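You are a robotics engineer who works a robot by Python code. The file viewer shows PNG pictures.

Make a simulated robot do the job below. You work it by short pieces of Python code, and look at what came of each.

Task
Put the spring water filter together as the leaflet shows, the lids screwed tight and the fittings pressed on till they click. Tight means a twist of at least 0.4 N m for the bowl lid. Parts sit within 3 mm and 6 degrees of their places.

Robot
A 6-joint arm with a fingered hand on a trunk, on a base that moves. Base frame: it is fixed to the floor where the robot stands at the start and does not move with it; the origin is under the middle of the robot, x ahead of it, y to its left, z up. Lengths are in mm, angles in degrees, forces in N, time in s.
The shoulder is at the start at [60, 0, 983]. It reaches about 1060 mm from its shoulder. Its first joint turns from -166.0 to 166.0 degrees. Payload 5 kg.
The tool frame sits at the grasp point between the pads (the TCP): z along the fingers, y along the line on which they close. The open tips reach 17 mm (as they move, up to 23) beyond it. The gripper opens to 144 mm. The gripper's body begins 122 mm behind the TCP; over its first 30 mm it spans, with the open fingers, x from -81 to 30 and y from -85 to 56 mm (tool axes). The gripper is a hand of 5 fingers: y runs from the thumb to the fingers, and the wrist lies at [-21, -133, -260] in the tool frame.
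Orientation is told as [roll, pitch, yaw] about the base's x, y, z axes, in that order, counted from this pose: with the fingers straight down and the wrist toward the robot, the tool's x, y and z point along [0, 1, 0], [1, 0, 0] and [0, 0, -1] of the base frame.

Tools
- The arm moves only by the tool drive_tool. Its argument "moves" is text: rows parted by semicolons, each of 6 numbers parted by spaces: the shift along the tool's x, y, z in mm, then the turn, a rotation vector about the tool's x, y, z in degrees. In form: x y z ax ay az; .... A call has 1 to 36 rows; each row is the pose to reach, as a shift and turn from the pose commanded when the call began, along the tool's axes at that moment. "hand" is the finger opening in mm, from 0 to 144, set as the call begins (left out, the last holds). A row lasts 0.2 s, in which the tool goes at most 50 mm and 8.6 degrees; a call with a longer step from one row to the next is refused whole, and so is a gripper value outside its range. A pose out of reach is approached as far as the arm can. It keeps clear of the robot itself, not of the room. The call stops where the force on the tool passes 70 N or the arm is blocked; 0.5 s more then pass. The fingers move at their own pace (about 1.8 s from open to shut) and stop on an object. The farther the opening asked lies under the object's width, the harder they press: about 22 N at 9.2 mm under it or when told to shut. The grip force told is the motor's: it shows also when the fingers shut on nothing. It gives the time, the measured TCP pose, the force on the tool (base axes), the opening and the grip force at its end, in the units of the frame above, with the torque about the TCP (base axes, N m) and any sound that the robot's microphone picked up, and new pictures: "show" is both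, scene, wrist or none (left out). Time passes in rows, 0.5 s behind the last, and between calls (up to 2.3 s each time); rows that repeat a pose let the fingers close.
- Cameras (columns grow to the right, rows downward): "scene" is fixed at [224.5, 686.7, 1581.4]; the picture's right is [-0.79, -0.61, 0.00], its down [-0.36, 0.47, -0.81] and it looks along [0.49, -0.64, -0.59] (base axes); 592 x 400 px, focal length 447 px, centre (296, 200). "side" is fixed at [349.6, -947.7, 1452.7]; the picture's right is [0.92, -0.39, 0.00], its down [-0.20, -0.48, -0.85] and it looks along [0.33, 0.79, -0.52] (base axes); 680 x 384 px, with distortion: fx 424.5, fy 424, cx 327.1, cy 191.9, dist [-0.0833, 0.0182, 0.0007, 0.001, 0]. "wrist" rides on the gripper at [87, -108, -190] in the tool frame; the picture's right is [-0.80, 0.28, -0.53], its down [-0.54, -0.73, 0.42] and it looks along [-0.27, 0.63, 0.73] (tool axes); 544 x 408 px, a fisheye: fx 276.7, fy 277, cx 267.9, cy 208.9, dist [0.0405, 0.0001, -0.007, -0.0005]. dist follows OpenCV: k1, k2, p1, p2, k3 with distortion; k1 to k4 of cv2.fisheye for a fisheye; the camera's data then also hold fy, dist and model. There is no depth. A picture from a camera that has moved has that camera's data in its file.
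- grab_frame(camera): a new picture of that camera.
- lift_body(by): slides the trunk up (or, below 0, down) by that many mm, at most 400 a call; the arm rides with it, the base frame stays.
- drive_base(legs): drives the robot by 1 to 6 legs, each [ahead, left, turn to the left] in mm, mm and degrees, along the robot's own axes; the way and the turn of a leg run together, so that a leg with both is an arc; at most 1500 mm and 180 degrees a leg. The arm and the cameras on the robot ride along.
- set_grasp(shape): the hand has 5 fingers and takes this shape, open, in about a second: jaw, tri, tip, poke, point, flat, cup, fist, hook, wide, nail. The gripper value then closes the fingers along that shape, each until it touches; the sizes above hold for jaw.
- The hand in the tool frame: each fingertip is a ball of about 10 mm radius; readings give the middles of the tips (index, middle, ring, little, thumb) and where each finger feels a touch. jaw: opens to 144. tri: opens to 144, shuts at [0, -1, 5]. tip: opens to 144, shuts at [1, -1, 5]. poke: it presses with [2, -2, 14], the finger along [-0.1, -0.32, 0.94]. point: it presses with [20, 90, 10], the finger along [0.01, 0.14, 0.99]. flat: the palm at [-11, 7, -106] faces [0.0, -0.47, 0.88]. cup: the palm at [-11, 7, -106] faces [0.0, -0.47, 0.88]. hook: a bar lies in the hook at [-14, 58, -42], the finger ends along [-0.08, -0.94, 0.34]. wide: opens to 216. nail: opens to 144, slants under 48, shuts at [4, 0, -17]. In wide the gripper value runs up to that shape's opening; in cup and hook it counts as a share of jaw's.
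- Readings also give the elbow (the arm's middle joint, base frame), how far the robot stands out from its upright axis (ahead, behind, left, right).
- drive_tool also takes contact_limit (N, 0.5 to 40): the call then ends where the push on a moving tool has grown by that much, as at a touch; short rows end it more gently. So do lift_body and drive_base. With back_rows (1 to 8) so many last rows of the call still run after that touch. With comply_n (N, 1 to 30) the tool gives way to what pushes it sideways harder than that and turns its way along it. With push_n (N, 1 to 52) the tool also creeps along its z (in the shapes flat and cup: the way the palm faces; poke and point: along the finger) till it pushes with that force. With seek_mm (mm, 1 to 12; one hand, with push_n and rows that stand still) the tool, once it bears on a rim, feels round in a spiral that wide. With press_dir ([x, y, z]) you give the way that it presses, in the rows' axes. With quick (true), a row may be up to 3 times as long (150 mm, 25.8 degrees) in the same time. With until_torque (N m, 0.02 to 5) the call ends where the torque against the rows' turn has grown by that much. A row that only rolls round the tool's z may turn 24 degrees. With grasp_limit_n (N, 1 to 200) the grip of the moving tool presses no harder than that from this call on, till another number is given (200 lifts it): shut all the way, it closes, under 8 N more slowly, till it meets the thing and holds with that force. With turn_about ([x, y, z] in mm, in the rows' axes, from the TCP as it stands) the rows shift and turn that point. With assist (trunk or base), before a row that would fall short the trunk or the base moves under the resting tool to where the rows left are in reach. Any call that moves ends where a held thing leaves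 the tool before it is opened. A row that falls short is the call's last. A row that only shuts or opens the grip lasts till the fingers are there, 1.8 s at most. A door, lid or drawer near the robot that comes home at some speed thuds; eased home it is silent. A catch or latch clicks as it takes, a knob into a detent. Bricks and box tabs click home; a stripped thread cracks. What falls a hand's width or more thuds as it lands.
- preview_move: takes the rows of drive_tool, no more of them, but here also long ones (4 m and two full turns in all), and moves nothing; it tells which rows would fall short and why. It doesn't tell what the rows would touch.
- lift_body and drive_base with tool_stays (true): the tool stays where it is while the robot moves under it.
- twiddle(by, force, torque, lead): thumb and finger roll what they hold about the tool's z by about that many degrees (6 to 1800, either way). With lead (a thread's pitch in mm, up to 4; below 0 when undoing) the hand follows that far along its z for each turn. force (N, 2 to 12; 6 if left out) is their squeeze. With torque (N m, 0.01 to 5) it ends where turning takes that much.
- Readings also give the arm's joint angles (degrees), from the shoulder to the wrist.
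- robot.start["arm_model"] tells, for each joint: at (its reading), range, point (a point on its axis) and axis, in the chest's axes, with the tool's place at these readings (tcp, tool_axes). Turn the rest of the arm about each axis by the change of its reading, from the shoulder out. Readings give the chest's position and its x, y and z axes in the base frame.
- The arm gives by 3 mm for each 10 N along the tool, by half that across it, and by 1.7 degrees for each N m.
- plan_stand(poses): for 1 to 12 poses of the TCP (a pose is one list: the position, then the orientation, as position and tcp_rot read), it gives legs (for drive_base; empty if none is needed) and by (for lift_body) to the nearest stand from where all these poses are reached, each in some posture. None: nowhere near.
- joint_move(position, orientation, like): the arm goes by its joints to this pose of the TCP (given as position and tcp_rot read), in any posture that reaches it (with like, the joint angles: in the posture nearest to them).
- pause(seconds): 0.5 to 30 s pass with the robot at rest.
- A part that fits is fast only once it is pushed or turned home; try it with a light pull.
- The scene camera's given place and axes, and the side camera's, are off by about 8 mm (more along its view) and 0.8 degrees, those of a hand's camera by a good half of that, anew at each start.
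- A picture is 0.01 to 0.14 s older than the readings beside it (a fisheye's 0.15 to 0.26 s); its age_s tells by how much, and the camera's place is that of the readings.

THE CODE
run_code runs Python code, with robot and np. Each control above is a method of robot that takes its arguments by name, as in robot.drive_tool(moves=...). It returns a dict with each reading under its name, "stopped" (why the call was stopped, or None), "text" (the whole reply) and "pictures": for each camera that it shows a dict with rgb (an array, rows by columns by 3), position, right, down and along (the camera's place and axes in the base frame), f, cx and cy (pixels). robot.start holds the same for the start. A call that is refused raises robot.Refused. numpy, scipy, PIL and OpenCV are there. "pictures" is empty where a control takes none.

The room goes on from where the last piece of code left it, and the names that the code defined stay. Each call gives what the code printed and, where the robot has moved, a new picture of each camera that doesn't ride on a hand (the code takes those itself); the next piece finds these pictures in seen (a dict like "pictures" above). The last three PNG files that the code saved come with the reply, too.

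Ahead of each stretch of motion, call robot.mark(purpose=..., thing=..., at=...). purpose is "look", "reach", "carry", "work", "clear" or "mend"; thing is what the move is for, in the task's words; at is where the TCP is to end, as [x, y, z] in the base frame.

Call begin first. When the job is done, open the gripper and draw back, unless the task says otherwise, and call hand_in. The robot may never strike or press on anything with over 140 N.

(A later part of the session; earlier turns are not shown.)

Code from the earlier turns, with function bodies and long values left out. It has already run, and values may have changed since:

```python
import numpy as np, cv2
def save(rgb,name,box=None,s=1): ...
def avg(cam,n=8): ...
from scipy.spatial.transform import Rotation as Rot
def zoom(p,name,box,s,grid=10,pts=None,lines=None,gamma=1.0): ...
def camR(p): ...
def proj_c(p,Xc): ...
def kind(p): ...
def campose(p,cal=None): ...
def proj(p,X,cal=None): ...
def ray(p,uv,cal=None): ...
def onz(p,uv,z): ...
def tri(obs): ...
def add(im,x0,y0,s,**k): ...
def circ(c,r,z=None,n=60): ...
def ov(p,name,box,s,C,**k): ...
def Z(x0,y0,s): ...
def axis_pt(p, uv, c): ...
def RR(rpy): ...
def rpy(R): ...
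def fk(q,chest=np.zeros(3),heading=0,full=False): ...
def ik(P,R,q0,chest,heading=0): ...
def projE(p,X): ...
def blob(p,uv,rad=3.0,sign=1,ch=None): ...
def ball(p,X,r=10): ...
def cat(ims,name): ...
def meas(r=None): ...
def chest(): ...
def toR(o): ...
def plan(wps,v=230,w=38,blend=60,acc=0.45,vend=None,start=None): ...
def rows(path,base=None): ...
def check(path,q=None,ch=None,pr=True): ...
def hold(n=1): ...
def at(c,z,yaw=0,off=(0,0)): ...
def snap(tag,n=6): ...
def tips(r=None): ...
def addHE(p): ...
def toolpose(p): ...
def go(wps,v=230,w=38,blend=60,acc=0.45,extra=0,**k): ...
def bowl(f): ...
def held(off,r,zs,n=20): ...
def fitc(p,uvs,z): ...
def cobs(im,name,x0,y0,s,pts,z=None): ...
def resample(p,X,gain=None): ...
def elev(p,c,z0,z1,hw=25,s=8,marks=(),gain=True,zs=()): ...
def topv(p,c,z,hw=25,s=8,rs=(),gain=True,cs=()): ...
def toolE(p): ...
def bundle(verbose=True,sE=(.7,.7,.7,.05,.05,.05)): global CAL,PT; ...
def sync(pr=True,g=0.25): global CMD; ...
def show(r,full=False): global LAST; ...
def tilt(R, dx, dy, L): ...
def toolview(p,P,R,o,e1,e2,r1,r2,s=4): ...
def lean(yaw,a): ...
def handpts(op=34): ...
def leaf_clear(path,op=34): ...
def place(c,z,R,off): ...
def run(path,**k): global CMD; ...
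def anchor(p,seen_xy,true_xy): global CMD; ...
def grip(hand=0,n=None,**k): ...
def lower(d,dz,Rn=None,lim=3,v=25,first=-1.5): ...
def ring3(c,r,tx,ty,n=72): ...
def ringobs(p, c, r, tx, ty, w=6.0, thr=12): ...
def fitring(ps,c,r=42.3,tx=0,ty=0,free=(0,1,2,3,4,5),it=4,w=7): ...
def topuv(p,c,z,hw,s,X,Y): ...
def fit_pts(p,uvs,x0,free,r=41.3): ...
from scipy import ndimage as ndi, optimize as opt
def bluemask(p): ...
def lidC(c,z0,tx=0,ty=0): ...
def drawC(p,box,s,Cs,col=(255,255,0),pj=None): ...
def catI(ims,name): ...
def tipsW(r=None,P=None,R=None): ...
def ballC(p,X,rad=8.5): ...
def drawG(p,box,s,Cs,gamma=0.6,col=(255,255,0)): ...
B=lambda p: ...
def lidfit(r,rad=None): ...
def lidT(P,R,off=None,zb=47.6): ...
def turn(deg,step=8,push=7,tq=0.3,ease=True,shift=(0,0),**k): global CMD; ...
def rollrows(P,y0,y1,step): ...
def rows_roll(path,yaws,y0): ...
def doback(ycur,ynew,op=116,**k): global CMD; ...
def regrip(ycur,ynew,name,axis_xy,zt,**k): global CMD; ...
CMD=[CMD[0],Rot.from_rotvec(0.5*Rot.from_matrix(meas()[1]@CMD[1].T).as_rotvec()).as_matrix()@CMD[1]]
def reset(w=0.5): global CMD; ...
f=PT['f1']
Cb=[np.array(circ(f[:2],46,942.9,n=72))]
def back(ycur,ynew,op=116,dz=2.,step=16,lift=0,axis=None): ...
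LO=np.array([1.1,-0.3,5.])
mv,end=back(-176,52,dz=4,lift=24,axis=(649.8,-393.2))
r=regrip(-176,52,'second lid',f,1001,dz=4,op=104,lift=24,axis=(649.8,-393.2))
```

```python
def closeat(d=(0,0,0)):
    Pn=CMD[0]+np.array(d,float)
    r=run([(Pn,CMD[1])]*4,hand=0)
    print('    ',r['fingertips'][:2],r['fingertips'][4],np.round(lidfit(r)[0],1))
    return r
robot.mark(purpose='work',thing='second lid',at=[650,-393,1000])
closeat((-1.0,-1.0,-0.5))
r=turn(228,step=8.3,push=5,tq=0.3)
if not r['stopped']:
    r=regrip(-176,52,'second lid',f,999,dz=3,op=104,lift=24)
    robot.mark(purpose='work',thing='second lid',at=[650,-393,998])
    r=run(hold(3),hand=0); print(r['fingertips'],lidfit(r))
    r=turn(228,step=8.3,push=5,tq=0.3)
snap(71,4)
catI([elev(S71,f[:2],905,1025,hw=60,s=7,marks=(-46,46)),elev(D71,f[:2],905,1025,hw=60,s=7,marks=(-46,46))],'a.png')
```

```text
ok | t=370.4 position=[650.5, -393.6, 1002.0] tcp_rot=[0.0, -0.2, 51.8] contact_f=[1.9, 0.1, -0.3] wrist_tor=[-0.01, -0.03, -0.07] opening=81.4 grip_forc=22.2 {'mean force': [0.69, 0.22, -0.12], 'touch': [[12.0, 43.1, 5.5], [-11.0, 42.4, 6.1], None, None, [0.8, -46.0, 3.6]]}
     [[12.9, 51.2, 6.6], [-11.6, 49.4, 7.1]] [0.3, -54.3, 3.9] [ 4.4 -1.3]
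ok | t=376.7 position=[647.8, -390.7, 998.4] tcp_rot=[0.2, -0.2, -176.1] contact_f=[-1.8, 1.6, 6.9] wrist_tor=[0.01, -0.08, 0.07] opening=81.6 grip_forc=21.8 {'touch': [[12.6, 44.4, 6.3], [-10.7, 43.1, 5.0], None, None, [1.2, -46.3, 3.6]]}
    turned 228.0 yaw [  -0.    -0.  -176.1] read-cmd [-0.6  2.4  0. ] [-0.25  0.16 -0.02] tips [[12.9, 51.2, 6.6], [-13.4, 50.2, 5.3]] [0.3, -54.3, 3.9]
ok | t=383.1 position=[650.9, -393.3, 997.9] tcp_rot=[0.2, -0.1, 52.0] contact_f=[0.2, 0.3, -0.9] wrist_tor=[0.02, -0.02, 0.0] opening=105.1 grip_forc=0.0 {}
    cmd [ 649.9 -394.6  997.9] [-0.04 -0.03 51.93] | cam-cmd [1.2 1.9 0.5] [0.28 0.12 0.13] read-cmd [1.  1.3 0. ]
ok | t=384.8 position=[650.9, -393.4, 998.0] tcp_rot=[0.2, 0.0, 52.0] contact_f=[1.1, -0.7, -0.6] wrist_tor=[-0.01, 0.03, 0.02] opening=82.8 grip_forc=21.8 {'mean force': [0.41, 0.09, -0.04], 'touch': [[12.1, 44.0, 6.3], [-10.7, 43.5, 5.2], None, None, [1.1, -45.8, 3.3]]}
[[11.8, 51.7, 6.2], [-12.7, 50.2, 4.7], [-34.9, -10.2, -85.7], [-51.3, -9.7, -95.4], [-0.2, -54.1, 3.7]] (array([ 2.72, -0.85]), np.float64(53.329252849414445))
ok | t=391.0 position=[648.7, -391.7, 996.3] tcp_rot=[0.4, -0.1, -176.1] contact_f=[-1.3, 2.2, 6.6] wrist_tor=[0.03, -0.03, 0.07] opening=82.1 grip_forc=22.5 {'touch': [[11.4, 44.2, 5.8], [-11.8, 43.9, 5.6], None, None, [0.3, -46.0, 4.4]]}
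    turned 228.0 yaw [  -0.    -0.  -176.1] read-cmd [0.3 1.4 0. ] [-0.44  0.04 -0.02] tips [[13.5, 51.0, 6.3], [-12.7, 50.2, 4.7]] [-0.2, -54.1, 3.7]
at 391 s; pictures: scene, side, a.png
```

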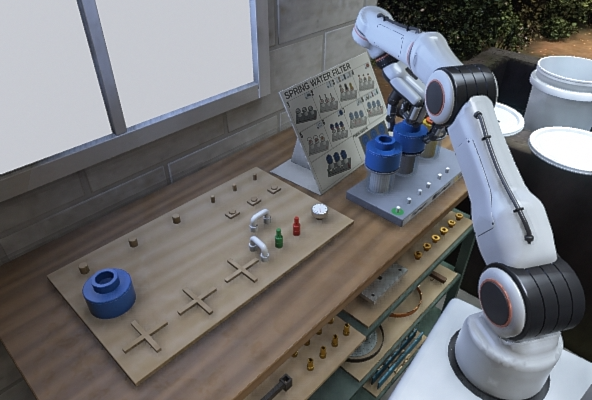

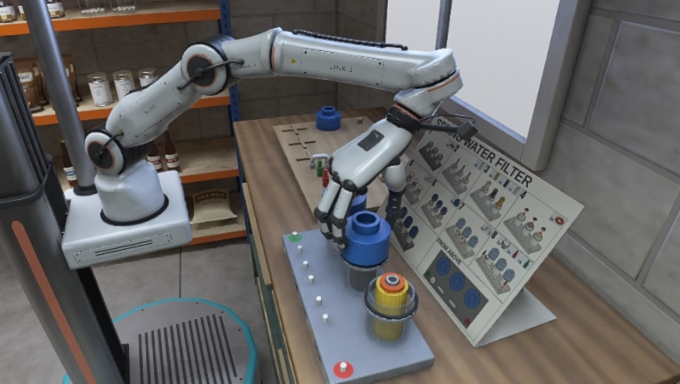

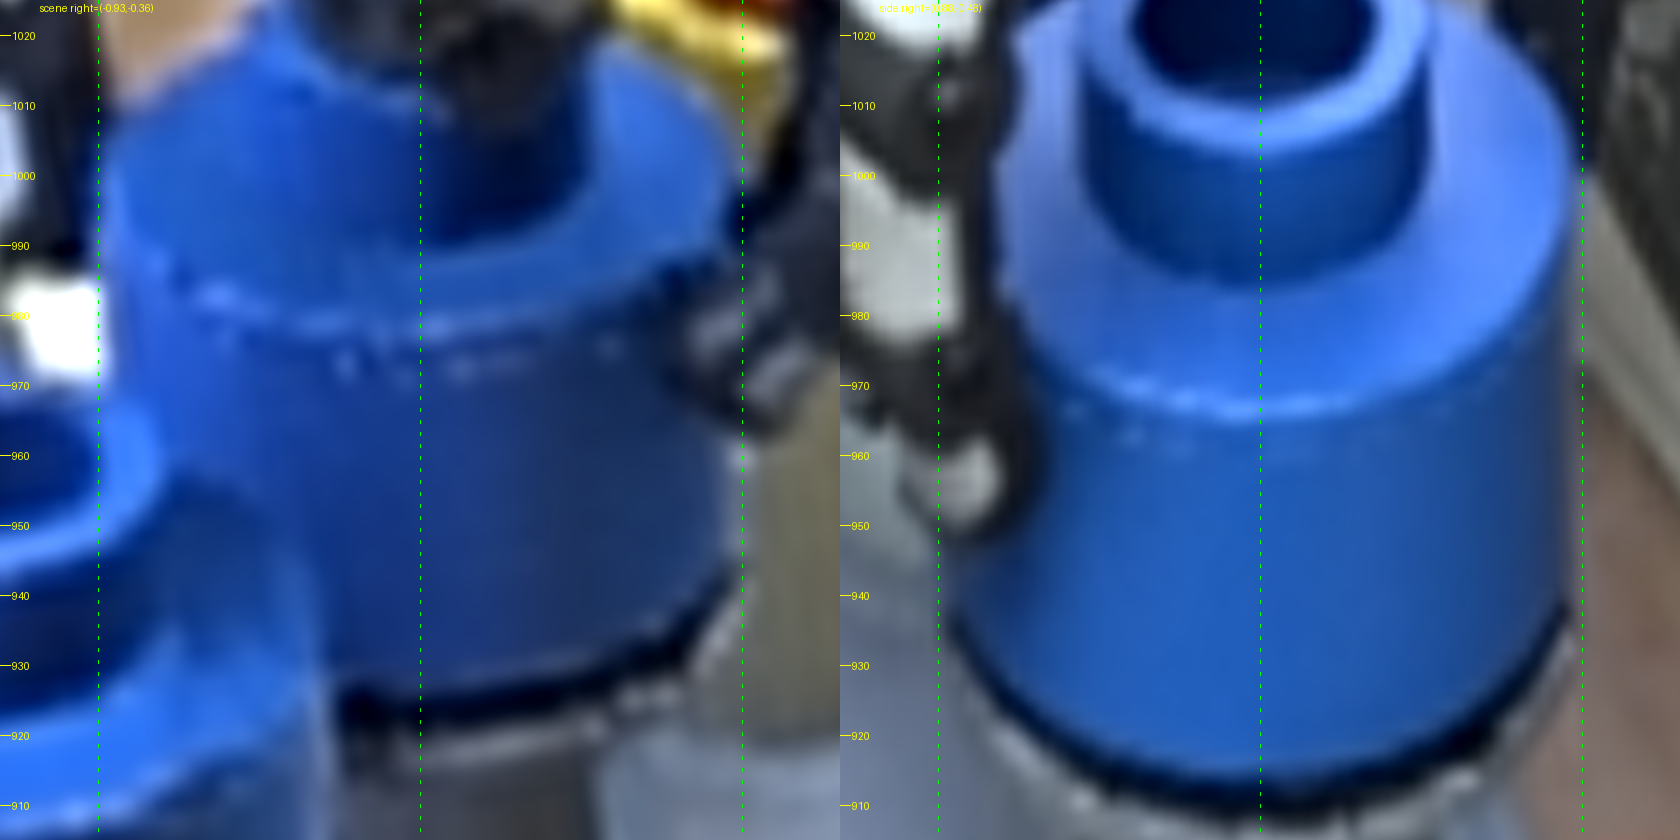

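```python
def turnS(steps,push=5,tq=0.22,shift=(0,0)):
    global CMD
    P0,R0=CMD[0].copy(),CMD[1].copy(); ax=P0+R0@(LO*[1,1,0]); A=np.cumsum(steps); deg=A[-1]
    def pose(a,s):
        Rz=Rot.from_euler('z',-a,degrees=True).as_matrix()
        return (ax+Rz@(P0-ax)+s*np.array([shift[0],shift[1],0]),Rz@R0)
    path=[pose(a,min(1,(i+1)/3)) for i,a in enumerate(A)]
    kw={'until_torque':tq}
    if push: kw['push_n']=push
    r=robot.drive_tool(moves=rows(path),**kw); show(r); Pm,Rm=meas(r); a=deg
    if r['stopped']:
        a=-np.degrees(Rot.from_matrix(Rm@R0.T).as_rotvec()[2])
        if a<-20: a+=360
        CMD=[Pm,Rm]
    else:
        p,R=pose(a,1); p[2]=Pm[2]; CMD=[p,R]
    print('    turned %.1f'%a); return r
r=regrip(-176,52,'second lid',f,997,dz=4,op=104,lift=24)
robot.mark(purpose='work',thing='second lid',at=[650,-393,996])
r=run(hold(3),hand=0)
r=turn(228,step=8.3,push=5,tq=0.3)
if not r['stopped']:
    r=regrip(-176,52,'second lid',f,995,dz=4,op=104,lift=24)
    robot.mark(purpose='work',thing='second lid',at=[650,-393,994])
    r=run(hold(3),hand=0)
    st=[4]+[8.3]*19+[6.5]+[5]*12; print(sum(st),len(st))
    r=turnS(st,push=5,tq=0.22)
snap(72,4)
catI([elev(S72,f[:2],905,1025,hw=60,s=7,marks=(-46,46)),elev(D72,f[:2],905,1025,hw=60,s=7,marks=(-46,46))],'a.png')
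```

```text
ok | t=398.0 position=[649.9, -391.7, 995.2] tcp_rot=[0.3, -0.1, 51.6] contact_f=[0.4, -0.9, 0.1] wrist_tor=[-0.01, 0.02, -0.01] opening=104.7 grip_forc=0.1 {}
    cmd [ 649.9 -394.6  995.2] [-0.04 -0.03 51.93] | cam-cmd [-0.4  1.7  0.5] [ 0.4   0.2  -0.35] read-cmd [0.  2.9 0. ]
ok | t=399.7 position=[650.0, -391.6, 995.3] tcp_rot=[0.3, -0.2, 51.6] contact_f=[0.2, 0.6, 0.6] wrist_tor=[0.02, -0.01, -0.07] opening=82.5 grip_forc=21.9 {'mean force': [0.24, 0.22, 0.17], 'touch': [[11.4, 44.5, 6.4], [-9.9, 44.1, 5.5], None, None, [0.3, -45.6, 4.3]]}
ok | t=406.2 position=[648.4, -392.3, 993.4] tcp_rot=[0.1, -0.3, -176.1] contact_f=[-1.3, 2.3, 5.9] wrist_tor=[0.02, -0.14, 0.01] opening=82.2 grip_forc=21.9 {'touch': [[12.9, 44.4, 6.3], [-10.4, 43.2, 5.2], None, None, [0.8, -46.3, 4.3]]}
    turned 228.0 yaw [  -0.    -0.  -176.1] read-cmd [-0.   0.8  0. ] [-0.16  0.26 -0.02] tips [[11.9, 50.6, 6.4], [-13.1, 49.6, 5.3]] [0.6, -54.0, 4.6]
ok | t=412.8 position=[648.0, -394.8, 994.3] tcp_rot=[0.4, -0.1, 51.7] contact_f=[-0.5, -0.1, -0.6] wrist_tor=[0.01, -0.02, -0.02] opening=105.9 grip_forc=0.0 {}
    cmd [ 649.9 -394.6  994.3] [-0.04 -0.03 51.93] | cam-cmd [-1.3  1.2 -2.4] [ 0.27  0.32 -0.17] read-cmd [-1.9 -0.2  0. ]
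ok | t=414.5 position=[648.3, -394.7, 994.2] tcp_rot=[0.4, 0.0, 51.7] contact_f=[-0.2, -0.1, 0.1] wrist_tor=[-0.05, 0.05, -0.05] opening=82.9 grip_forc=21.9 {'mean force': [0.04, 0.51, -0.07], 'touch': [[10.2, 44.5, 6.3], [-10.3, 44.8, 6.1], None, None, [0.3, -44.9, 4.0]]}
228.20000000000002 33
STOP stopped in row 29: the torque grew by the amount asked; the commanded pose is now the measured one | t=420.7 position=[647.9, -393.0, 989.5] tcp_rot=[0.0, -0.1, -146.3] contact_f=[-0.8, 0.8, 1.8] wrist_tor=[0.05, -0.05, 0.03] opening=81.6 grip_forc=21.8 {'touch': [[10.2, 44.1, 5.9], [-9.9, 44.3, 5.7], None, None, [1.3, -46.0, 4.0]], 'stopped in row 29': 'the torque grew by the amount asked; the commanded pose is now the measured one'}
    turned 198.2
at 421 s; pictures: scene, side, a.png
```

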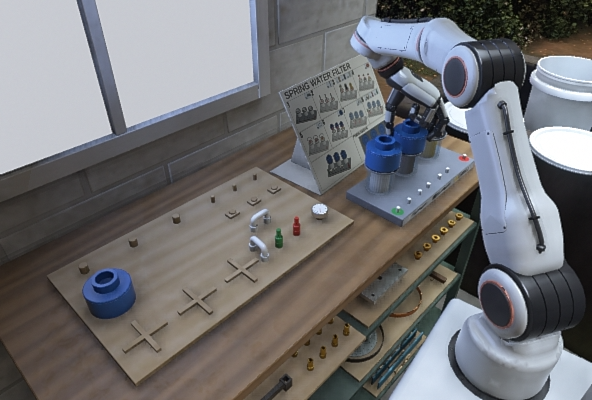

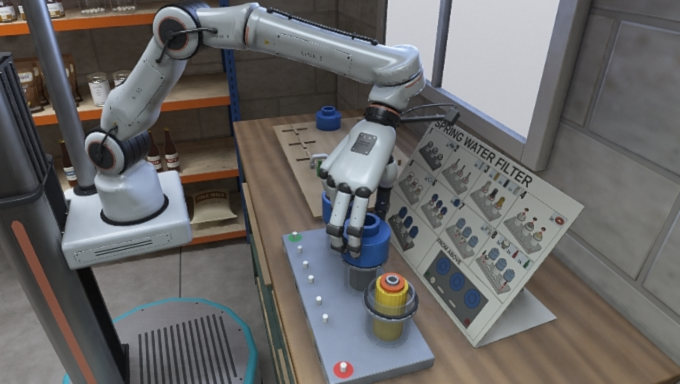

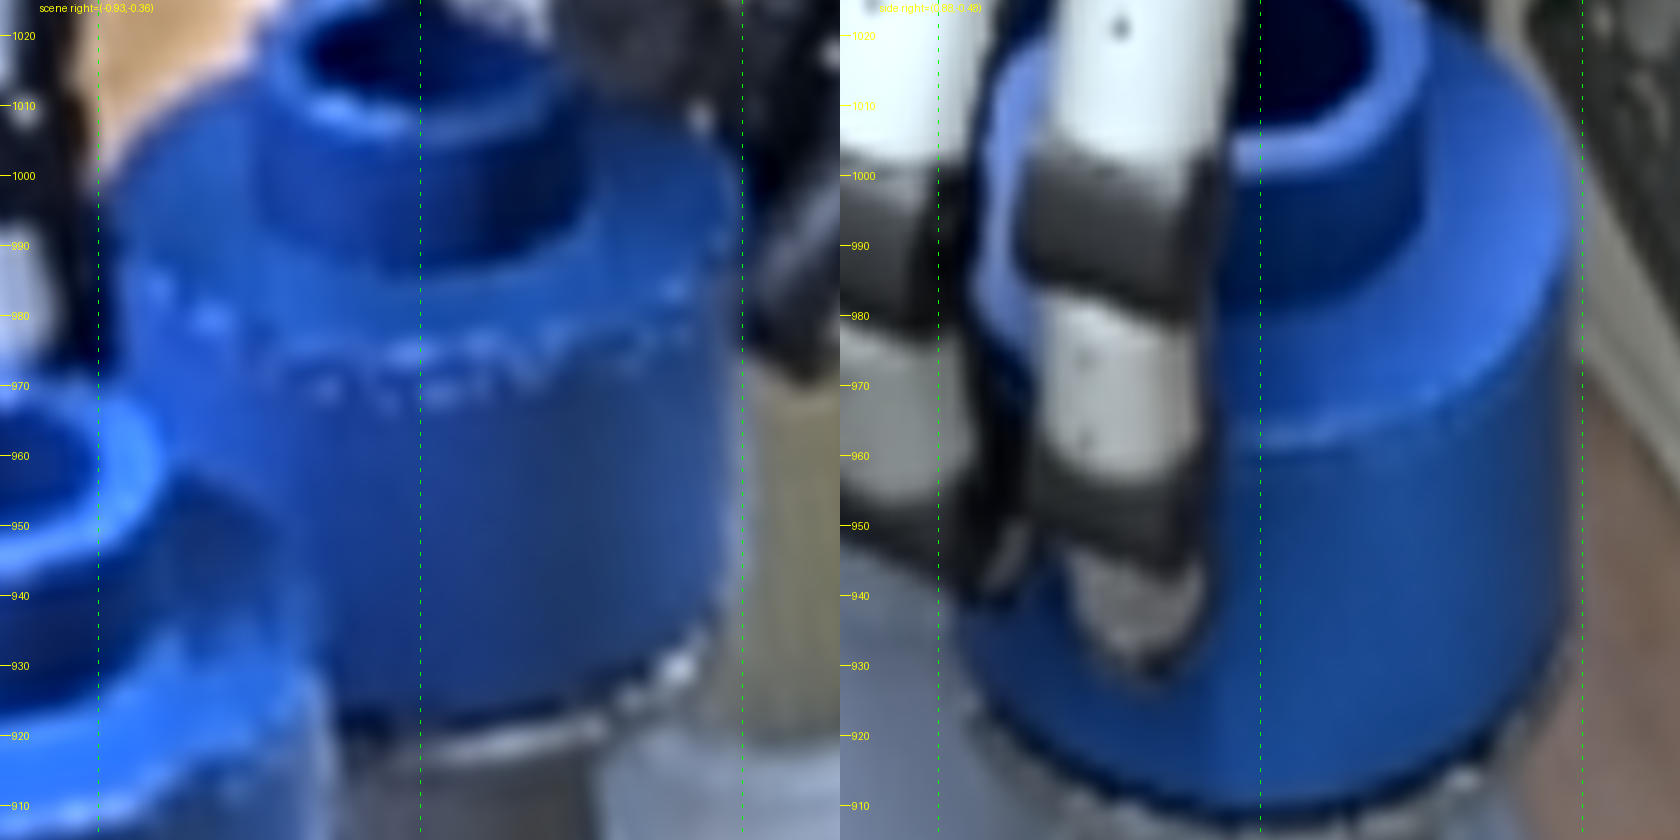

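```python
r=turnS([1.5]*8,push=None,tq=0.66)
```

```text
STOP stopped in row 6: the torque grew by the amount asked; the commanded pose is now the measured one | t=422.7 position=[648.6, -392.5, 990.3] tcp_rot=[-0.2, -0.3, -151.2] contact_f=[-3.1, 1.2, -0.8] wrist_tor=[0.01, -0.04, 0.45] opening=81.1 grip_forc=21.6 {'touch': [[10.5, 44.3, 6.3], [-9.9, 44.1, 5.8], None, None, [-0.5, -44.9, 4.2]], 'stopped in row 6': 'the torque grew by the amount asked; the commanded pose is now the measured one'}
    turned 4.9
at 423 s; pictures: scene, side
```

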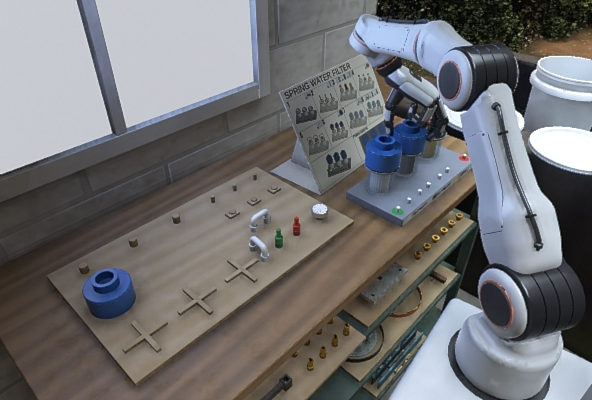

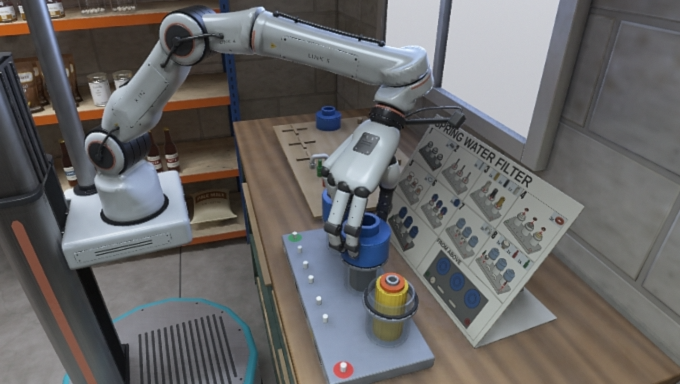

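```python
def rng(fxy,ch,z=997):
    out=[]
    q0=np.array([53,18,0,93,16,82,-121.])
    q,e=ik(place(fxy,z,lean(20,0),LO),lean(20,0),q0,ch)
    for sg in (1,-1):
        qq=q.copy(); y=20
        while abs(y)<230:
            qn,e=ik(place(fxy,z,lean(y+5*sg,0),LO),lean(y+5*sg,0),qq,ch)
            if e>0.5 or qn[3]<40 or qn[5]>151 or abs(qn[6])>165: break
            qq=qn; y+=5*sg
        out.append(y)
    return out
print(chest())
for by in (-40,-80,-120,-160):
    ch=np.array([170+0.108*(by-80),by,1042.]) if np.ndim(chest())==1 else None
    print(by,rng(PT['f2'][:2],ch))
LO=np.array([0.8,0.2,5.])
R=lean(20,0); Pg=place(PT['l2'][:2],901,R,LO); P0=CMD[0].copy()
wps=[(P0+[0,0,74],lean(-146,0),25),((700,-200,1068),lean(-110,0),90),((790,110,1045),lean(-42,0),90),(Pg+[-8,-20,100],lean(14,0),50),(Pg+[0,0,45],R)]
path=plan(wps,v=230,w=41); check(path); print(leaf_clear(path,106).min())
for p,Rr in path: print(p.round(0),rpy(Rr).round(0))
```

```text
[ 171.4   79.1 1043.9]
-40 [60, -175]
-80 [65, -180]
-120 [65, -180]
-160 [70, -185]
rows 25 err 0.0 maxstep [ 5.  6.  0.  9.  7.  7. 10.] min q5 36 min q3 64 end [-25.  32.   0.  80. -15.  36.   0.]
120.0
[ 649. -392. 1000.] [  -0.   -0. -150.]
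[ 649. -392. 1030.] [  -0.   -0. -148.]
[ 653. -374. 1064.] [   0.    0. -143.]
[ 665. -332. 1065.] [   0.    0. -135.]
[ 676. -291. 1066.] [   0.    0. -127.]
[ 687. -249. 1067.] [   0.    0. -119.]
[ 699. -207. 1066.] [   0.    0. -111.]
[ 709. -170. 1065.] [   0.    0. -103.]
[ 719. -133. 1063.] [  0.   0. -95.]
[ 730.  -97. 1060.] [  0.   0. -87.]
[ 741.  -60. 1058.] [  0.   0. -79.]
[ 751.  -24. 1055.] [  0.   0. -71.]
[ 762.   13. 1052.] [  0.   0. -63.]
[ 773.   49. 1049.] [  0.   0. -55.]
[ 784.   85. 1046.] [  0.   0. -47.]
[ 796.  123. 1042.] [  0.   0. -39.]
[ 810.  162. 1036.] [  0.   0. -31.]
[ 825.  201. 1031.] [  0.   0. -23.]
[ 840.  240. 1024.] [  0.   0. -15.]
[ 855.  279. 1018.] [ 0.  0. -7.]
[ 870.  318. 1012.] [0. 0. 1.]
[ 885.  357. 1004.] [0. 0. 9.]
[898. 390. 981.] [ 0.  0. 16.]
[903. 404. 955.] [ 0.  0. 19.]
[905. 407. 946.] [ 0.  0. 20.]
at 423 s; pictures: none, as the robot has not moved
```

```python
robot.mark(purpose='clear',thing='second lid',at=(P0+[0,0,70]).round(0).tolist())
r=run(hold(1),hand=105)
reset(0.5); P0=CMD[0].copy()
robot.mark(purpose='reach',thing='third lid',at=Pg.round(0).tolist())
wps[0]=(P0+[0,0,74],lean(-146,0),25)
r=go(wps,v=230,w=41)
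snap(73,4)
catI([drawC(S73,(70,255,145,330),10,lidC(PT['l2'],854.8)),drawC(W73,(150,150,370,380),4,lidC(PT['l2'],854.8))],'a.png')
```

```text
ok | t=424.2 position=[649.1, -393.0, 990.0] tcp_rot=[-0.2, -0.3, -152.1] contact_f=[0.9, -0.4, -0.1] wrist_tor=[0.01, 0.0, 0.02] opening=104.3 grip_forc=0.1 {'mean force': [-0.63, 0.62, -0.04]}
    reset [ 649.5 -393.   989.8] [  -0.2    -0.32 -152.11]
ok | t=430.3 position=[905.4, 406.5, 946.3] tcp_rot=[-0.1, 0.1, 19.7] contact_f=[0.1, 0.1, 0.4] wrist_tor=[-0.05, -0.01, 0.02] opening=104.4 grip_forc=0.0 {}
    cmd [904.6 407.2 946. ] [ 0.  0. 20.] | cam-cmd [ 1.  -0.2 -0. ] [-0.19 -0.   -0.3 ] read-cmd [ 0.8 -0.7  0.3]
at 430 s; pictures: scene, side, a.png
```

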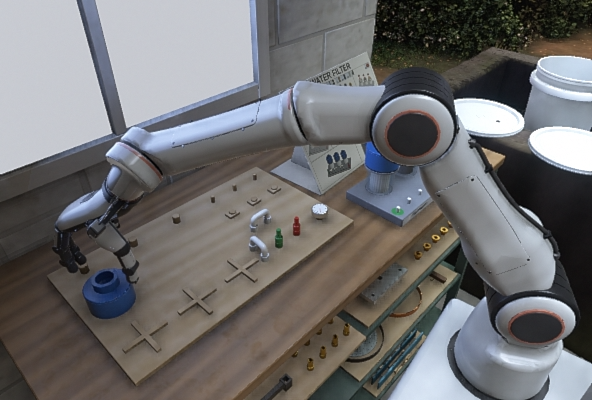

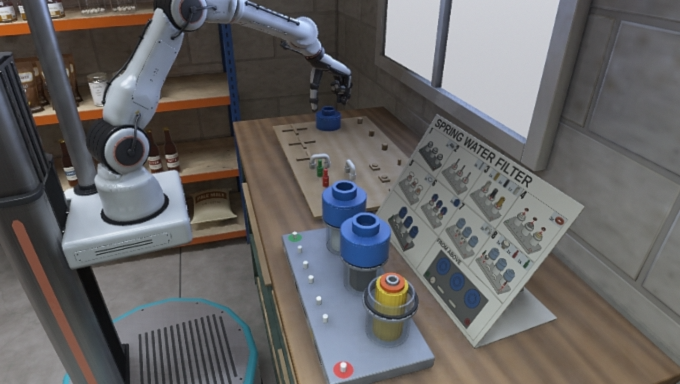

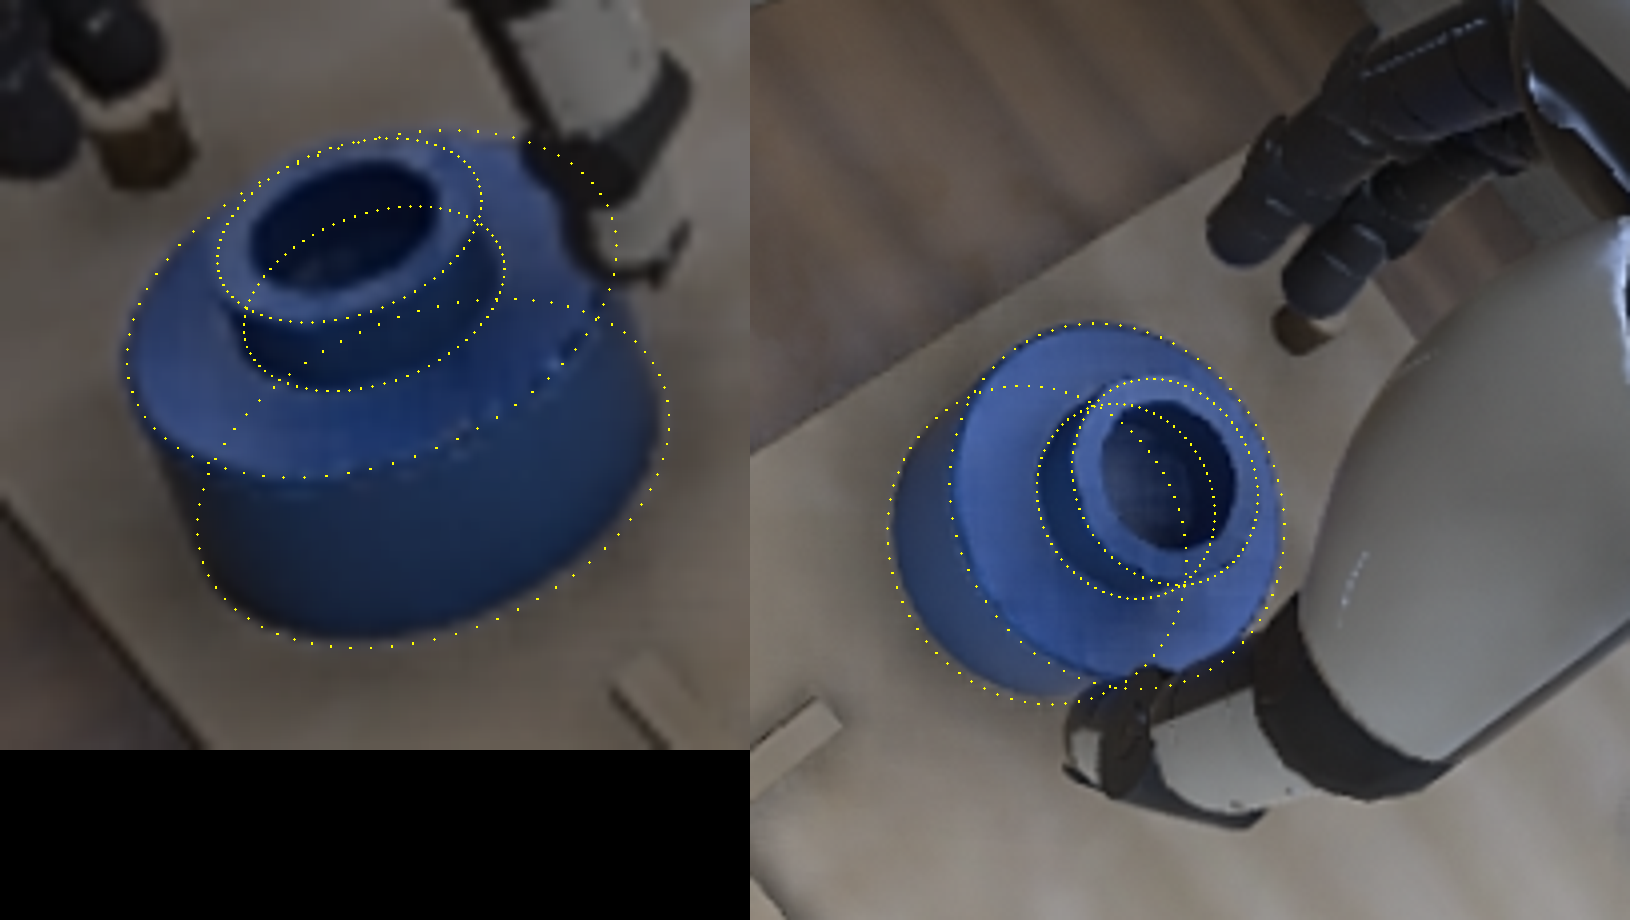

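```python
reset(0.5)
Pg=place(PT['l2'][:2],901.5,R,LO)
r=go([(Pg+[0,0,30],R),(Pg,R)],v=90,blend=10)
r=grip(0,n=3); print(lidfit(r))
snap(74,3)
catI([drawC(W66,(170,190,340,370),5,lidT(*toolpose(W66))),drawC(W74,(170,190,340,370),5,lidT(*toolpose(W74)))],'c.png')
ok=r['opening']>78 and r['grip_force']>18
if ok:
    robot.mark(purpose='carry',thing='third lid',at=[636,-517,1004])
    P0=CMD[0].copy()
    r=go([(P0+[0,0,80],lean(21,0),45),((830,280,1050),lean(27,0))],v=220)
    r=robot.drive_base(legs=[[-28,-160,0]]); show(r,True)
```

```text
reset [905.5 406.7 946.1] [-0.14  0.08 19.7 ]
ok | t=431.7 position=[903.3, 405.0, 902.0] tcp_rot=[-0.1, -0.1, 20.2] contact_f=[-0.3, 0.0, 0.0] wrist_tor=[0.01, -0.01, -0.01] opening=104.4 grip_forc=0.1 {}
    cmd [904.6 407.2 901.5] [ 0.  0. 20.] | cam-cmd [ 0.6 -2.2  0.6] [-0.06 -0.22  0.17] read-cmd [-1.3 -2.2  0.5]
ok | t=433.6 position=[903.2, 404.9, 901.9] tcp_rot=[-0.1, -0.2, 20.2] contact_f=[-0.9, 0.1, 0.4] wrist_tor=[0.01, 0.0, -0.02] opening=81.9 grip_forc=22.3 {'mean force': [0.03, 0.1, -0.01], 'touch': [[11.8, 46.2, 4.3], [-10.6, 43.8, 4.3], None, None, [1.1, -44.1, 3.8]]}
    tips [[13.0, 53.5, 5.9], [-12.4, 50.6, 5.0], [-35.0, -9.1, -89.7], [-52.7, -9.6, -97.7], [-0.5, -52.0, 4.3]]
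(array([6.16, 0.76]), np.float64(53.1802034253902))
ok | t=435.6 position=[831.0, 277.9, 1050.0] tcp_rot=[0.0, -0.3, 27.0] contact_f=[-0.3, -1.4, -1.7] wrist_tor=[0.03, -0.01, -0.02] opening=81.9 grip_forc=22.1 {'touch': [[12.0, 46.0, 4.7], [-10.3, 43.8, 4.9], None, None, [1.3, -43.9, 3.3]]}
    cmd [ 830.  280. 1050.] [ 0.  0. 27.] | cam-cmd [ 0.6 -1.2 -0.3] [ 0.19 -0.35  0.06] read-cmd [ 1.  -2.1  0. ]
t: 437.3
position: [803.0, 116.8, 1049.5]
tcp_rot: [0.1, -0.1, 26.9]
contact_force: [-1.0, -0.8, -1.0]
wrist_torque: [0.02, 0.03, -0.02]
opening: 81.9
grip_force: 22.0
shape: tri
fingertips: [[13.0, 53.5, 5.9], [-12.1, 51.2, 5.7], [-36.7, -7.6, -92.8], [-51.3, -6.9, -99.7], [-0.5, -52.0, 4.3]]
touch: [[12.8, 46.7, 4.9], [-9.2, 43.9, 4.4], -, -, [1.1, -44.2, 3.2]]
joint angles: [-13.5, 9.8, 0.0, 96.0, 1.5, 44.8, -32.8]
elbow: [299.5, -58.7, 1386.8]
trunk travel left (down, up): [-452.0, 138.0]
robot x, y, heading: [141.6, -78.8, -0.2]
stands out: [759.0, 319.0, 319.0, 319.0]
chest position: [142.7, -78.6, 1044.1]
chest axes: [[1.0, -0.0015, -0.0011], [0.0015, 1.0, -0.0007], [0.0011, 0.0007, 1.0]]
at 437 s; pictures: scene, side, c.png
```

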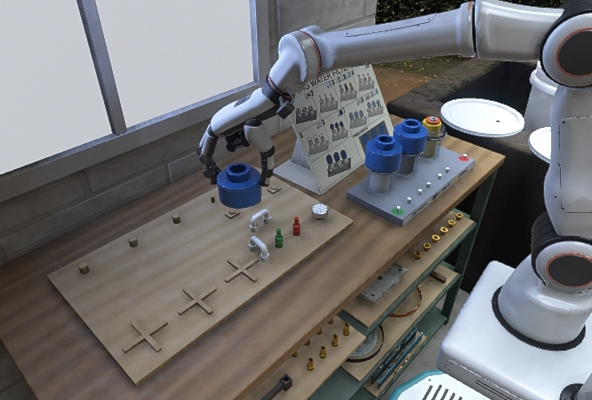

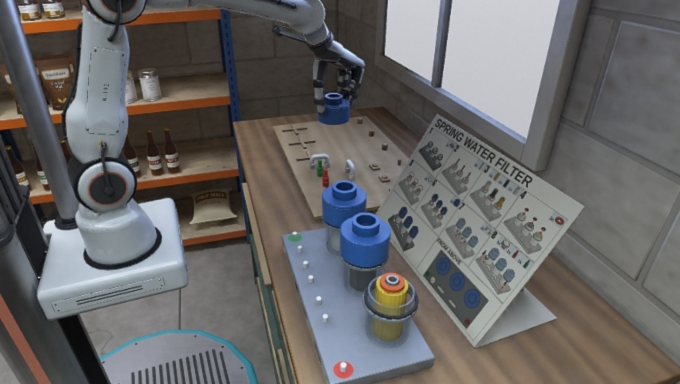

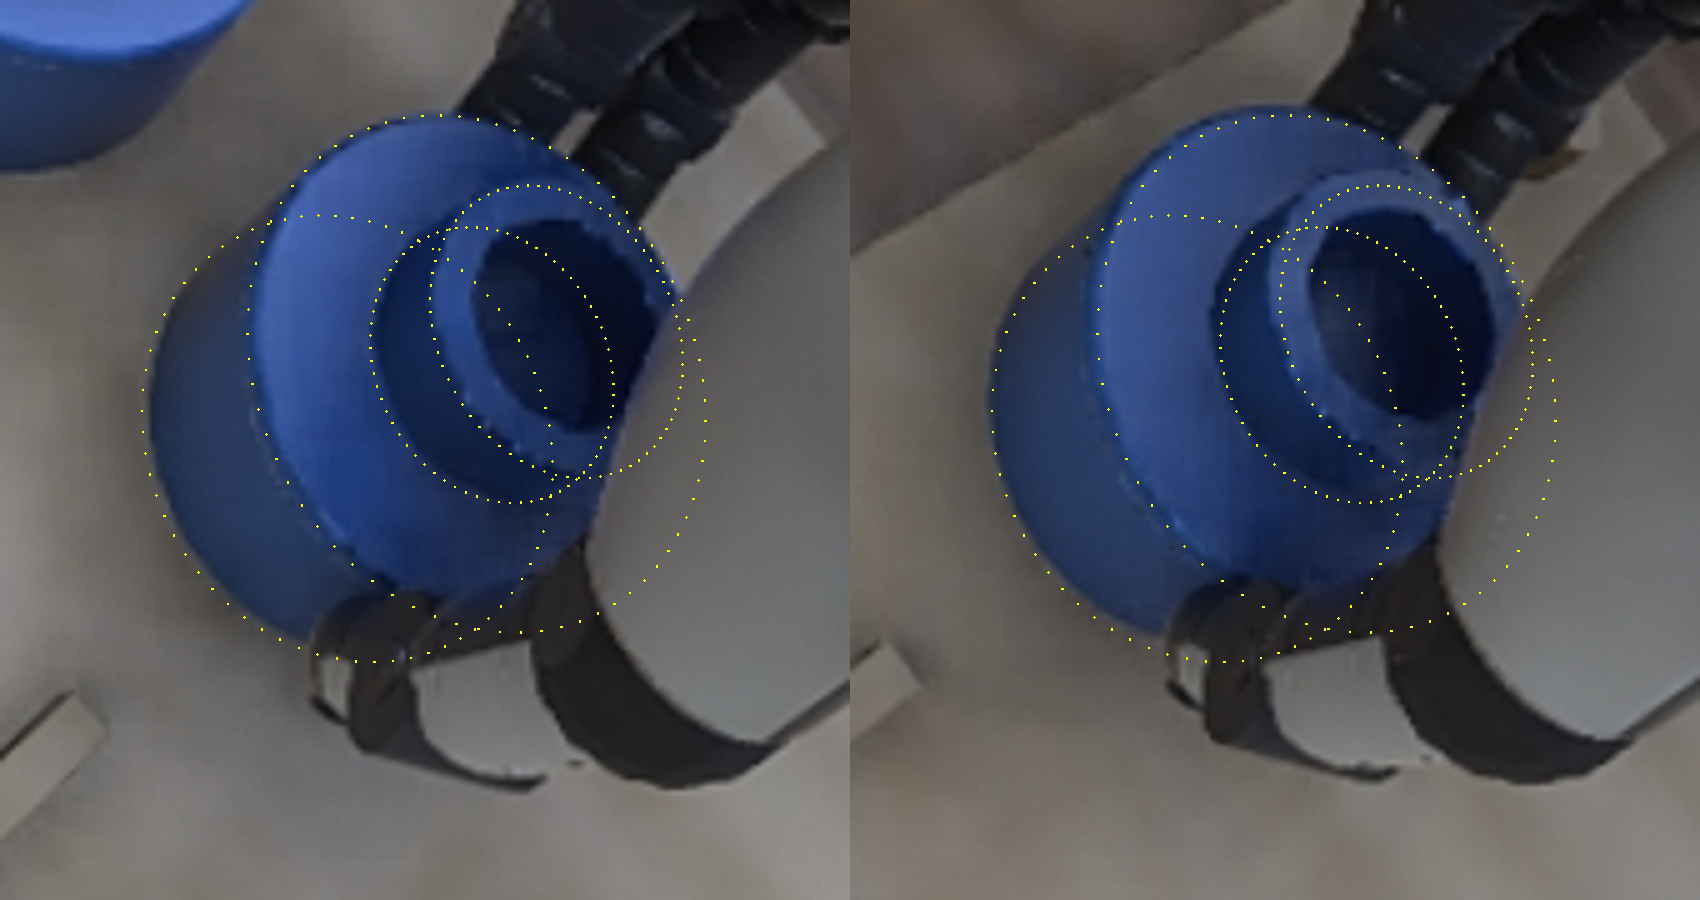

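```python
def holefit(W,zt,c0=(1,0.5),r0=17.5):
    P,R=toolpose(W); im=np.asarray(W['f32'],float)[...,2]; c=np.array(c0,float)
    for it in range(3):
        pts=[]
        for t in np.radians(np.arange(-10,215,6)):
            rr=np.linspace(r0-4,r0+4,41); L=np.c_[c[0]+rr*np.cos(t),c[1]+rr*np.sin(t),np.full(41,zt)]
            uv=proj(W,P+L@R.T); g=ndi.map_coordinates(im,[uv[:,1],uv[:,0]],order=1)
            d=np.gradient(ndi.gaussian_filter1d(g,2)); k=np.argmax(d[4:-4])+4
            pts.append(L[k,:2])
        for t in np.radians(np.arange(270,350,6)):
            rr=np.linspace(r0-4,r0+4,41); L=np.c_[c[0]+rr*np.cos(t),c[1]+rr*np.sin(t),np.full(41,zt)]
            uv=proj(W,P+L@R.T); g=ndi.map_coordinates(im,[uv[:,1],uv[:,0]],order=1)
            d=np.gradient(ndi.gaussian_filter1d(g,2)); k=np.argmax(d[4:-4])+4
            pts.append(L[k,:2])
        pts=np.array(pts)
        s=opt.least_squares(lambda x:np.linalg.norm(pts-x[:2],axis=1)-x[2],[*c,r0],loss='soft_l1',f_scale=0.3); c=s.x[:2]; r0=s.x[2]
    return s.x.round(2)
snap(75,4)
for n,W,zt in [('54',W54,-22.6),('56',W56,-22.6),('58',W58,-22.6),('66',W66,-24.2),('69',W69,-24.2),('74',W74,-22.9),('75',W75,-22.9)]: print(n,holefit(W,zt))
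```

```text
54 [ 1.94  1.43 17.5 ]
56 [ 1.34  1.11 17.65]
58 [ 1.34  0.73 17.44]
66 [ 1.55  0.74 17.39]
69 [ 1.83  0.77 17.21]
74 [ 3.14  1.66 17.93]
75 [ 3.33  1.96 17.69]
at 437 s; pictures: none, as the robot has not moved
```

```python
LO=np.array([2.85,1.55,5.]); f=PT['f2']
reset(0.5)
R=lean(52,0); Ph=place(f[:2],1016.5,R,LO); P0=CMD[0].copy()
wps=[((715,-150,1090),None,90),(Ph+[0,0,76],R,30),(Ph,R)]
path=plan(wps,v=220); Q=check(path); print(leaf_clear(path,85).min())
for p,Rr in path[-12:]: print(p.round(0),rpy(Rr).round(0), 'd to f0 %.0f f1 %.0f'%(np.linalg.norm(p[:2]-PT['f0'][:2]),np.linalg.norm(p[:2]-PT['f1'][:2])),'bottom %.0f'%(p[2]-47.3))
pv=robot.preview_move(moves=rows(path))['text']; print(pv)
if pv.startswith('every row'):
    r=go(wps,v=220)
    snap(76,6)
    catI([elev(S76,f[:2],925,1045,hw=60,s=7,marks=(-46,46)),elev(D76,f[:2],925,1045,hw=60,s=7,marks=(-46,46))],'a.png')
    catI([topv(W76,PT[k][:2],881.7,hw=16,s=12,rs=(5,)) for k in ('s3','s4','s5','s6')],'b.png')
    print(holefit(W76,-22.9,(3,2)))
```

```text
reset [ 803.3  116.9 1048.8] [ 0.03 -0.07 26.92]
rows 19 err 0.0 maxstep [ 6.  8.  0. 12.  6.  9. 10.] min q5 45 min q3 50 end [  57.   40.    0.   57.   -4.  117. -148.]
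129.0
[ 714. -165. 1088.] [ 0. -0. 38.] d to f0 115 f1 237 bottom 1041
[ 703. -207. 1090.] [ 0. -0. 40.] d to f0 73 f1 194 bottom 1043
[ 694. -249. 1091.] [ 0. -0. 42.] d to f0 36 f1 150 bottom 1043
[ 685. -292. 1091.] [ 0. -0. 43.] d to f0 32 f1 107 bottom 1044
[ 677. -334. 1091.] [ 0. -0. 45.] d to f0 67 f1 64 bottom 1044
[ 668. -377. 1092.] [ 0. -0. 47.] d to f0 108 f1 24 bottom 1044
[ 659. -419. 1092.] [ 0. -0. 48.] d to f0 151 f1 28 bottom 1045
[ 650. -461. 1092.] [ 0. -0. 50.] d to f0 194 f1 69 bottom 1045
[ 641. -504. 1091.] [ 0. -0. 52.] d to f0 237 f1 111 bottom 1043
[ 638. -520. 1055.] [ 0.  0. 52.] d to f0 253 f1 128 bottom 1008
[ 638. -520. 1026.] [ 0.  0. 52.] d to f0 253 f1 128 bottom 979
[ 638. -520. 1016.] [ 0.  0. 52.] d to f0 253 f1 128 bottom 969
every row is in reach
fingertips at the last pose, as now bent (base frame): [[659.0, -470.0, 1011.0], [678.0, -487.0, 1011.0], [661.0, -548.0, 1110.0], [674.0, -557.0, 1117.0], [605.0, -561.0, 1013.0]]
ok | t=442.3 position=[636.7, -518.9, 1016.2] tcp_rot=[0.1, 0.1, 52.2] contact_f=[-0.5, -0.3, -0.7] wrist_tor=[-0.02, -0.03, -0.02] opening=81.8 grip_forc=22.2 {'touch': [[12.0, 45.3, 5.2], [-9.8, 43.6, 5.7], None, None, [0.9, -43.8, 3.2]]}
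    cmd [ 637.6 -520.3 1016.5] [ 0.  0. 52.] | cam-cmd [-0.7  1.5 -1.3] [-0.    0.2   0.09] read-cmd [-0.9  1.4 -0.3]
[ 2.82  2.26 17.98]
at 442 s; pictures: scene, side, a.png, b.png
```

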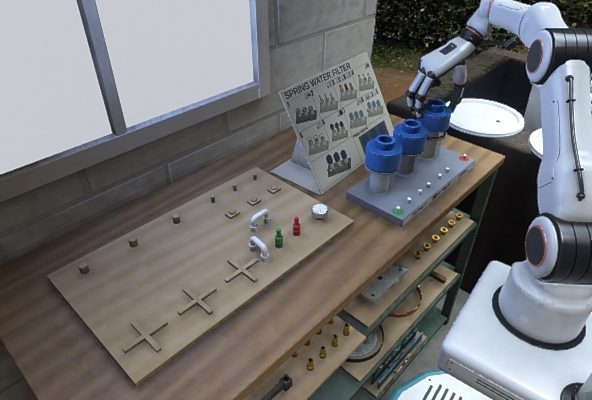

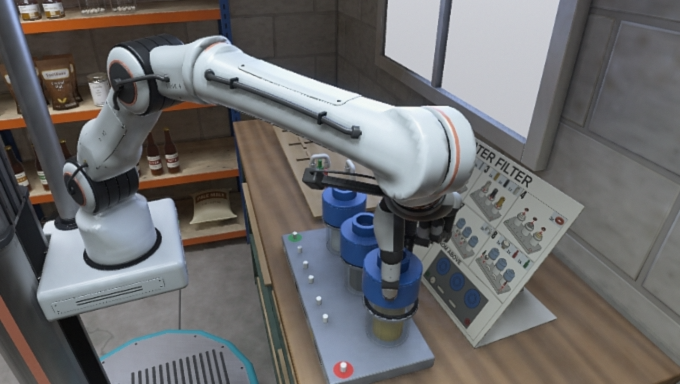

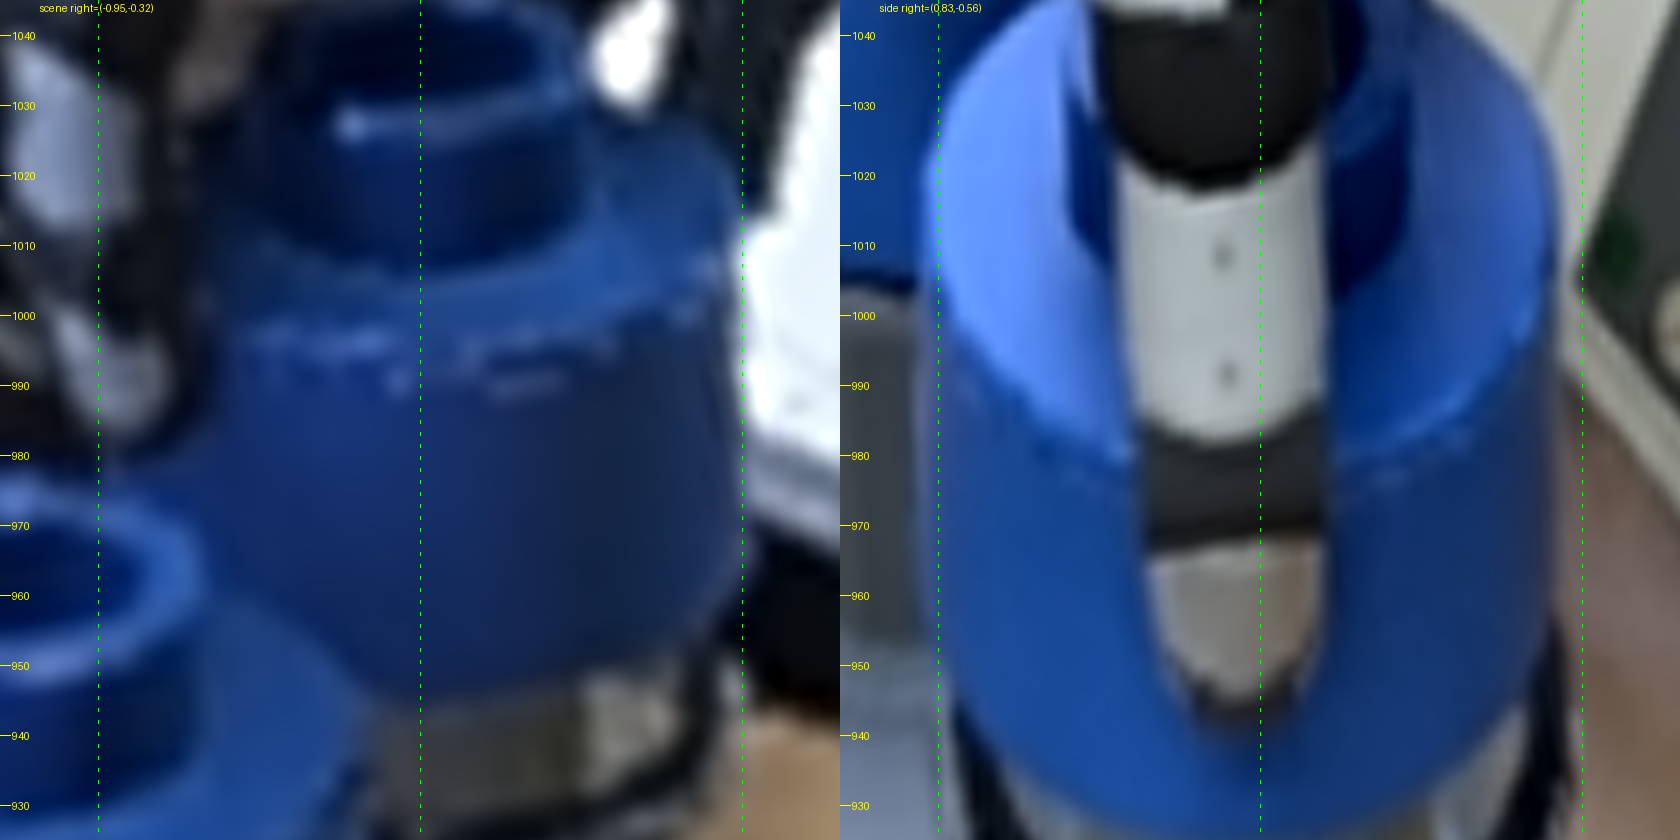

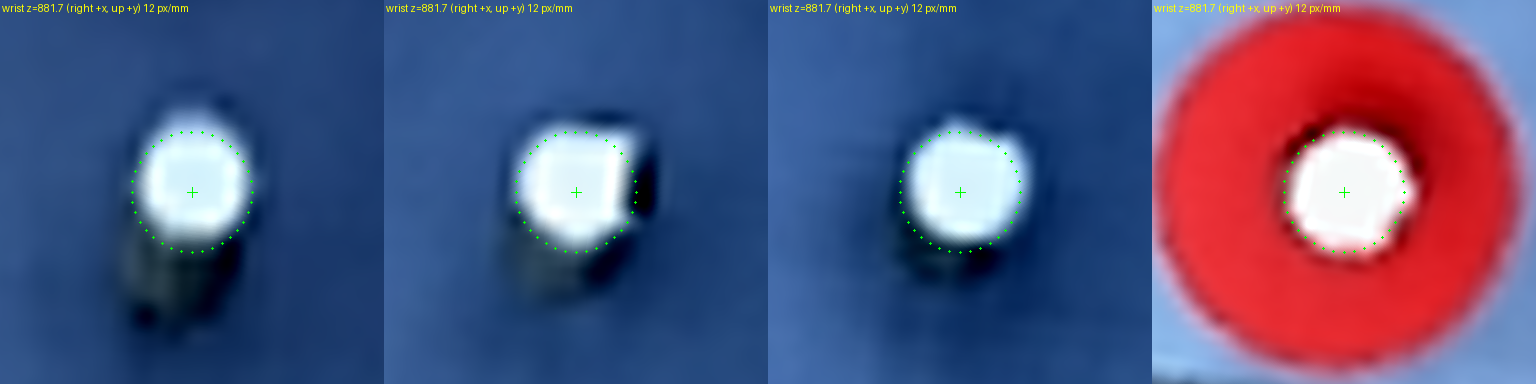

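```python
reset(0.5)
r=lower((1.5,-1.6),-18,Rn=lean(52,0),lim=4,v=20,first=-1)
snap(77,6)
catI([elev(S77,f[:2],905,1025,hw=60,s=7,marks=(-46,46)),elev(D77,f[:2],905,1025,hw=60,s=7,marks=(-46,46))],'a.png')
print(holefit(W77,-22.9,(3,2)))
```

```text
reset [ 636.8 -518.9 1015.7] [ 0.13  0.11 52.15]
STOP stopped in row 7: the force on the tool changed by as much as was asked; the commanded pose now lies on the row's line, as far along as the tool got | t=444.3 position=[637.8, -521.7, 1005.8] tcp_rot=[-0.4, -0.4, 52.1] contact_f=[-1.8, 1.6, -1.0] wrist_tor=[0.05, -0.02, 0.06] opening=81.3 grip_forc=22.0 {'touch': [[11.8, 45.5, 4.6], [-10.9, 44.3, 3.8], None, None, [2.3, -44.3, 2.5]], 'stopped in row 7': "the force on the tool changed by as much as was asked; the commanded pose now lies on the row's line, as far along as the tool got"}
    cmd [ 638.3 -520.5 1005.9] [ 0.  0. 52.] | cam-cmd [-0.4 -0.1 -1.6] [ 0.1  -0.39  0.15] read-cmd [-0.5 -1.2 -0.1]
[ 3.41  2.15 17.96]
at 444 s; pictures: scene, side, a.png
```

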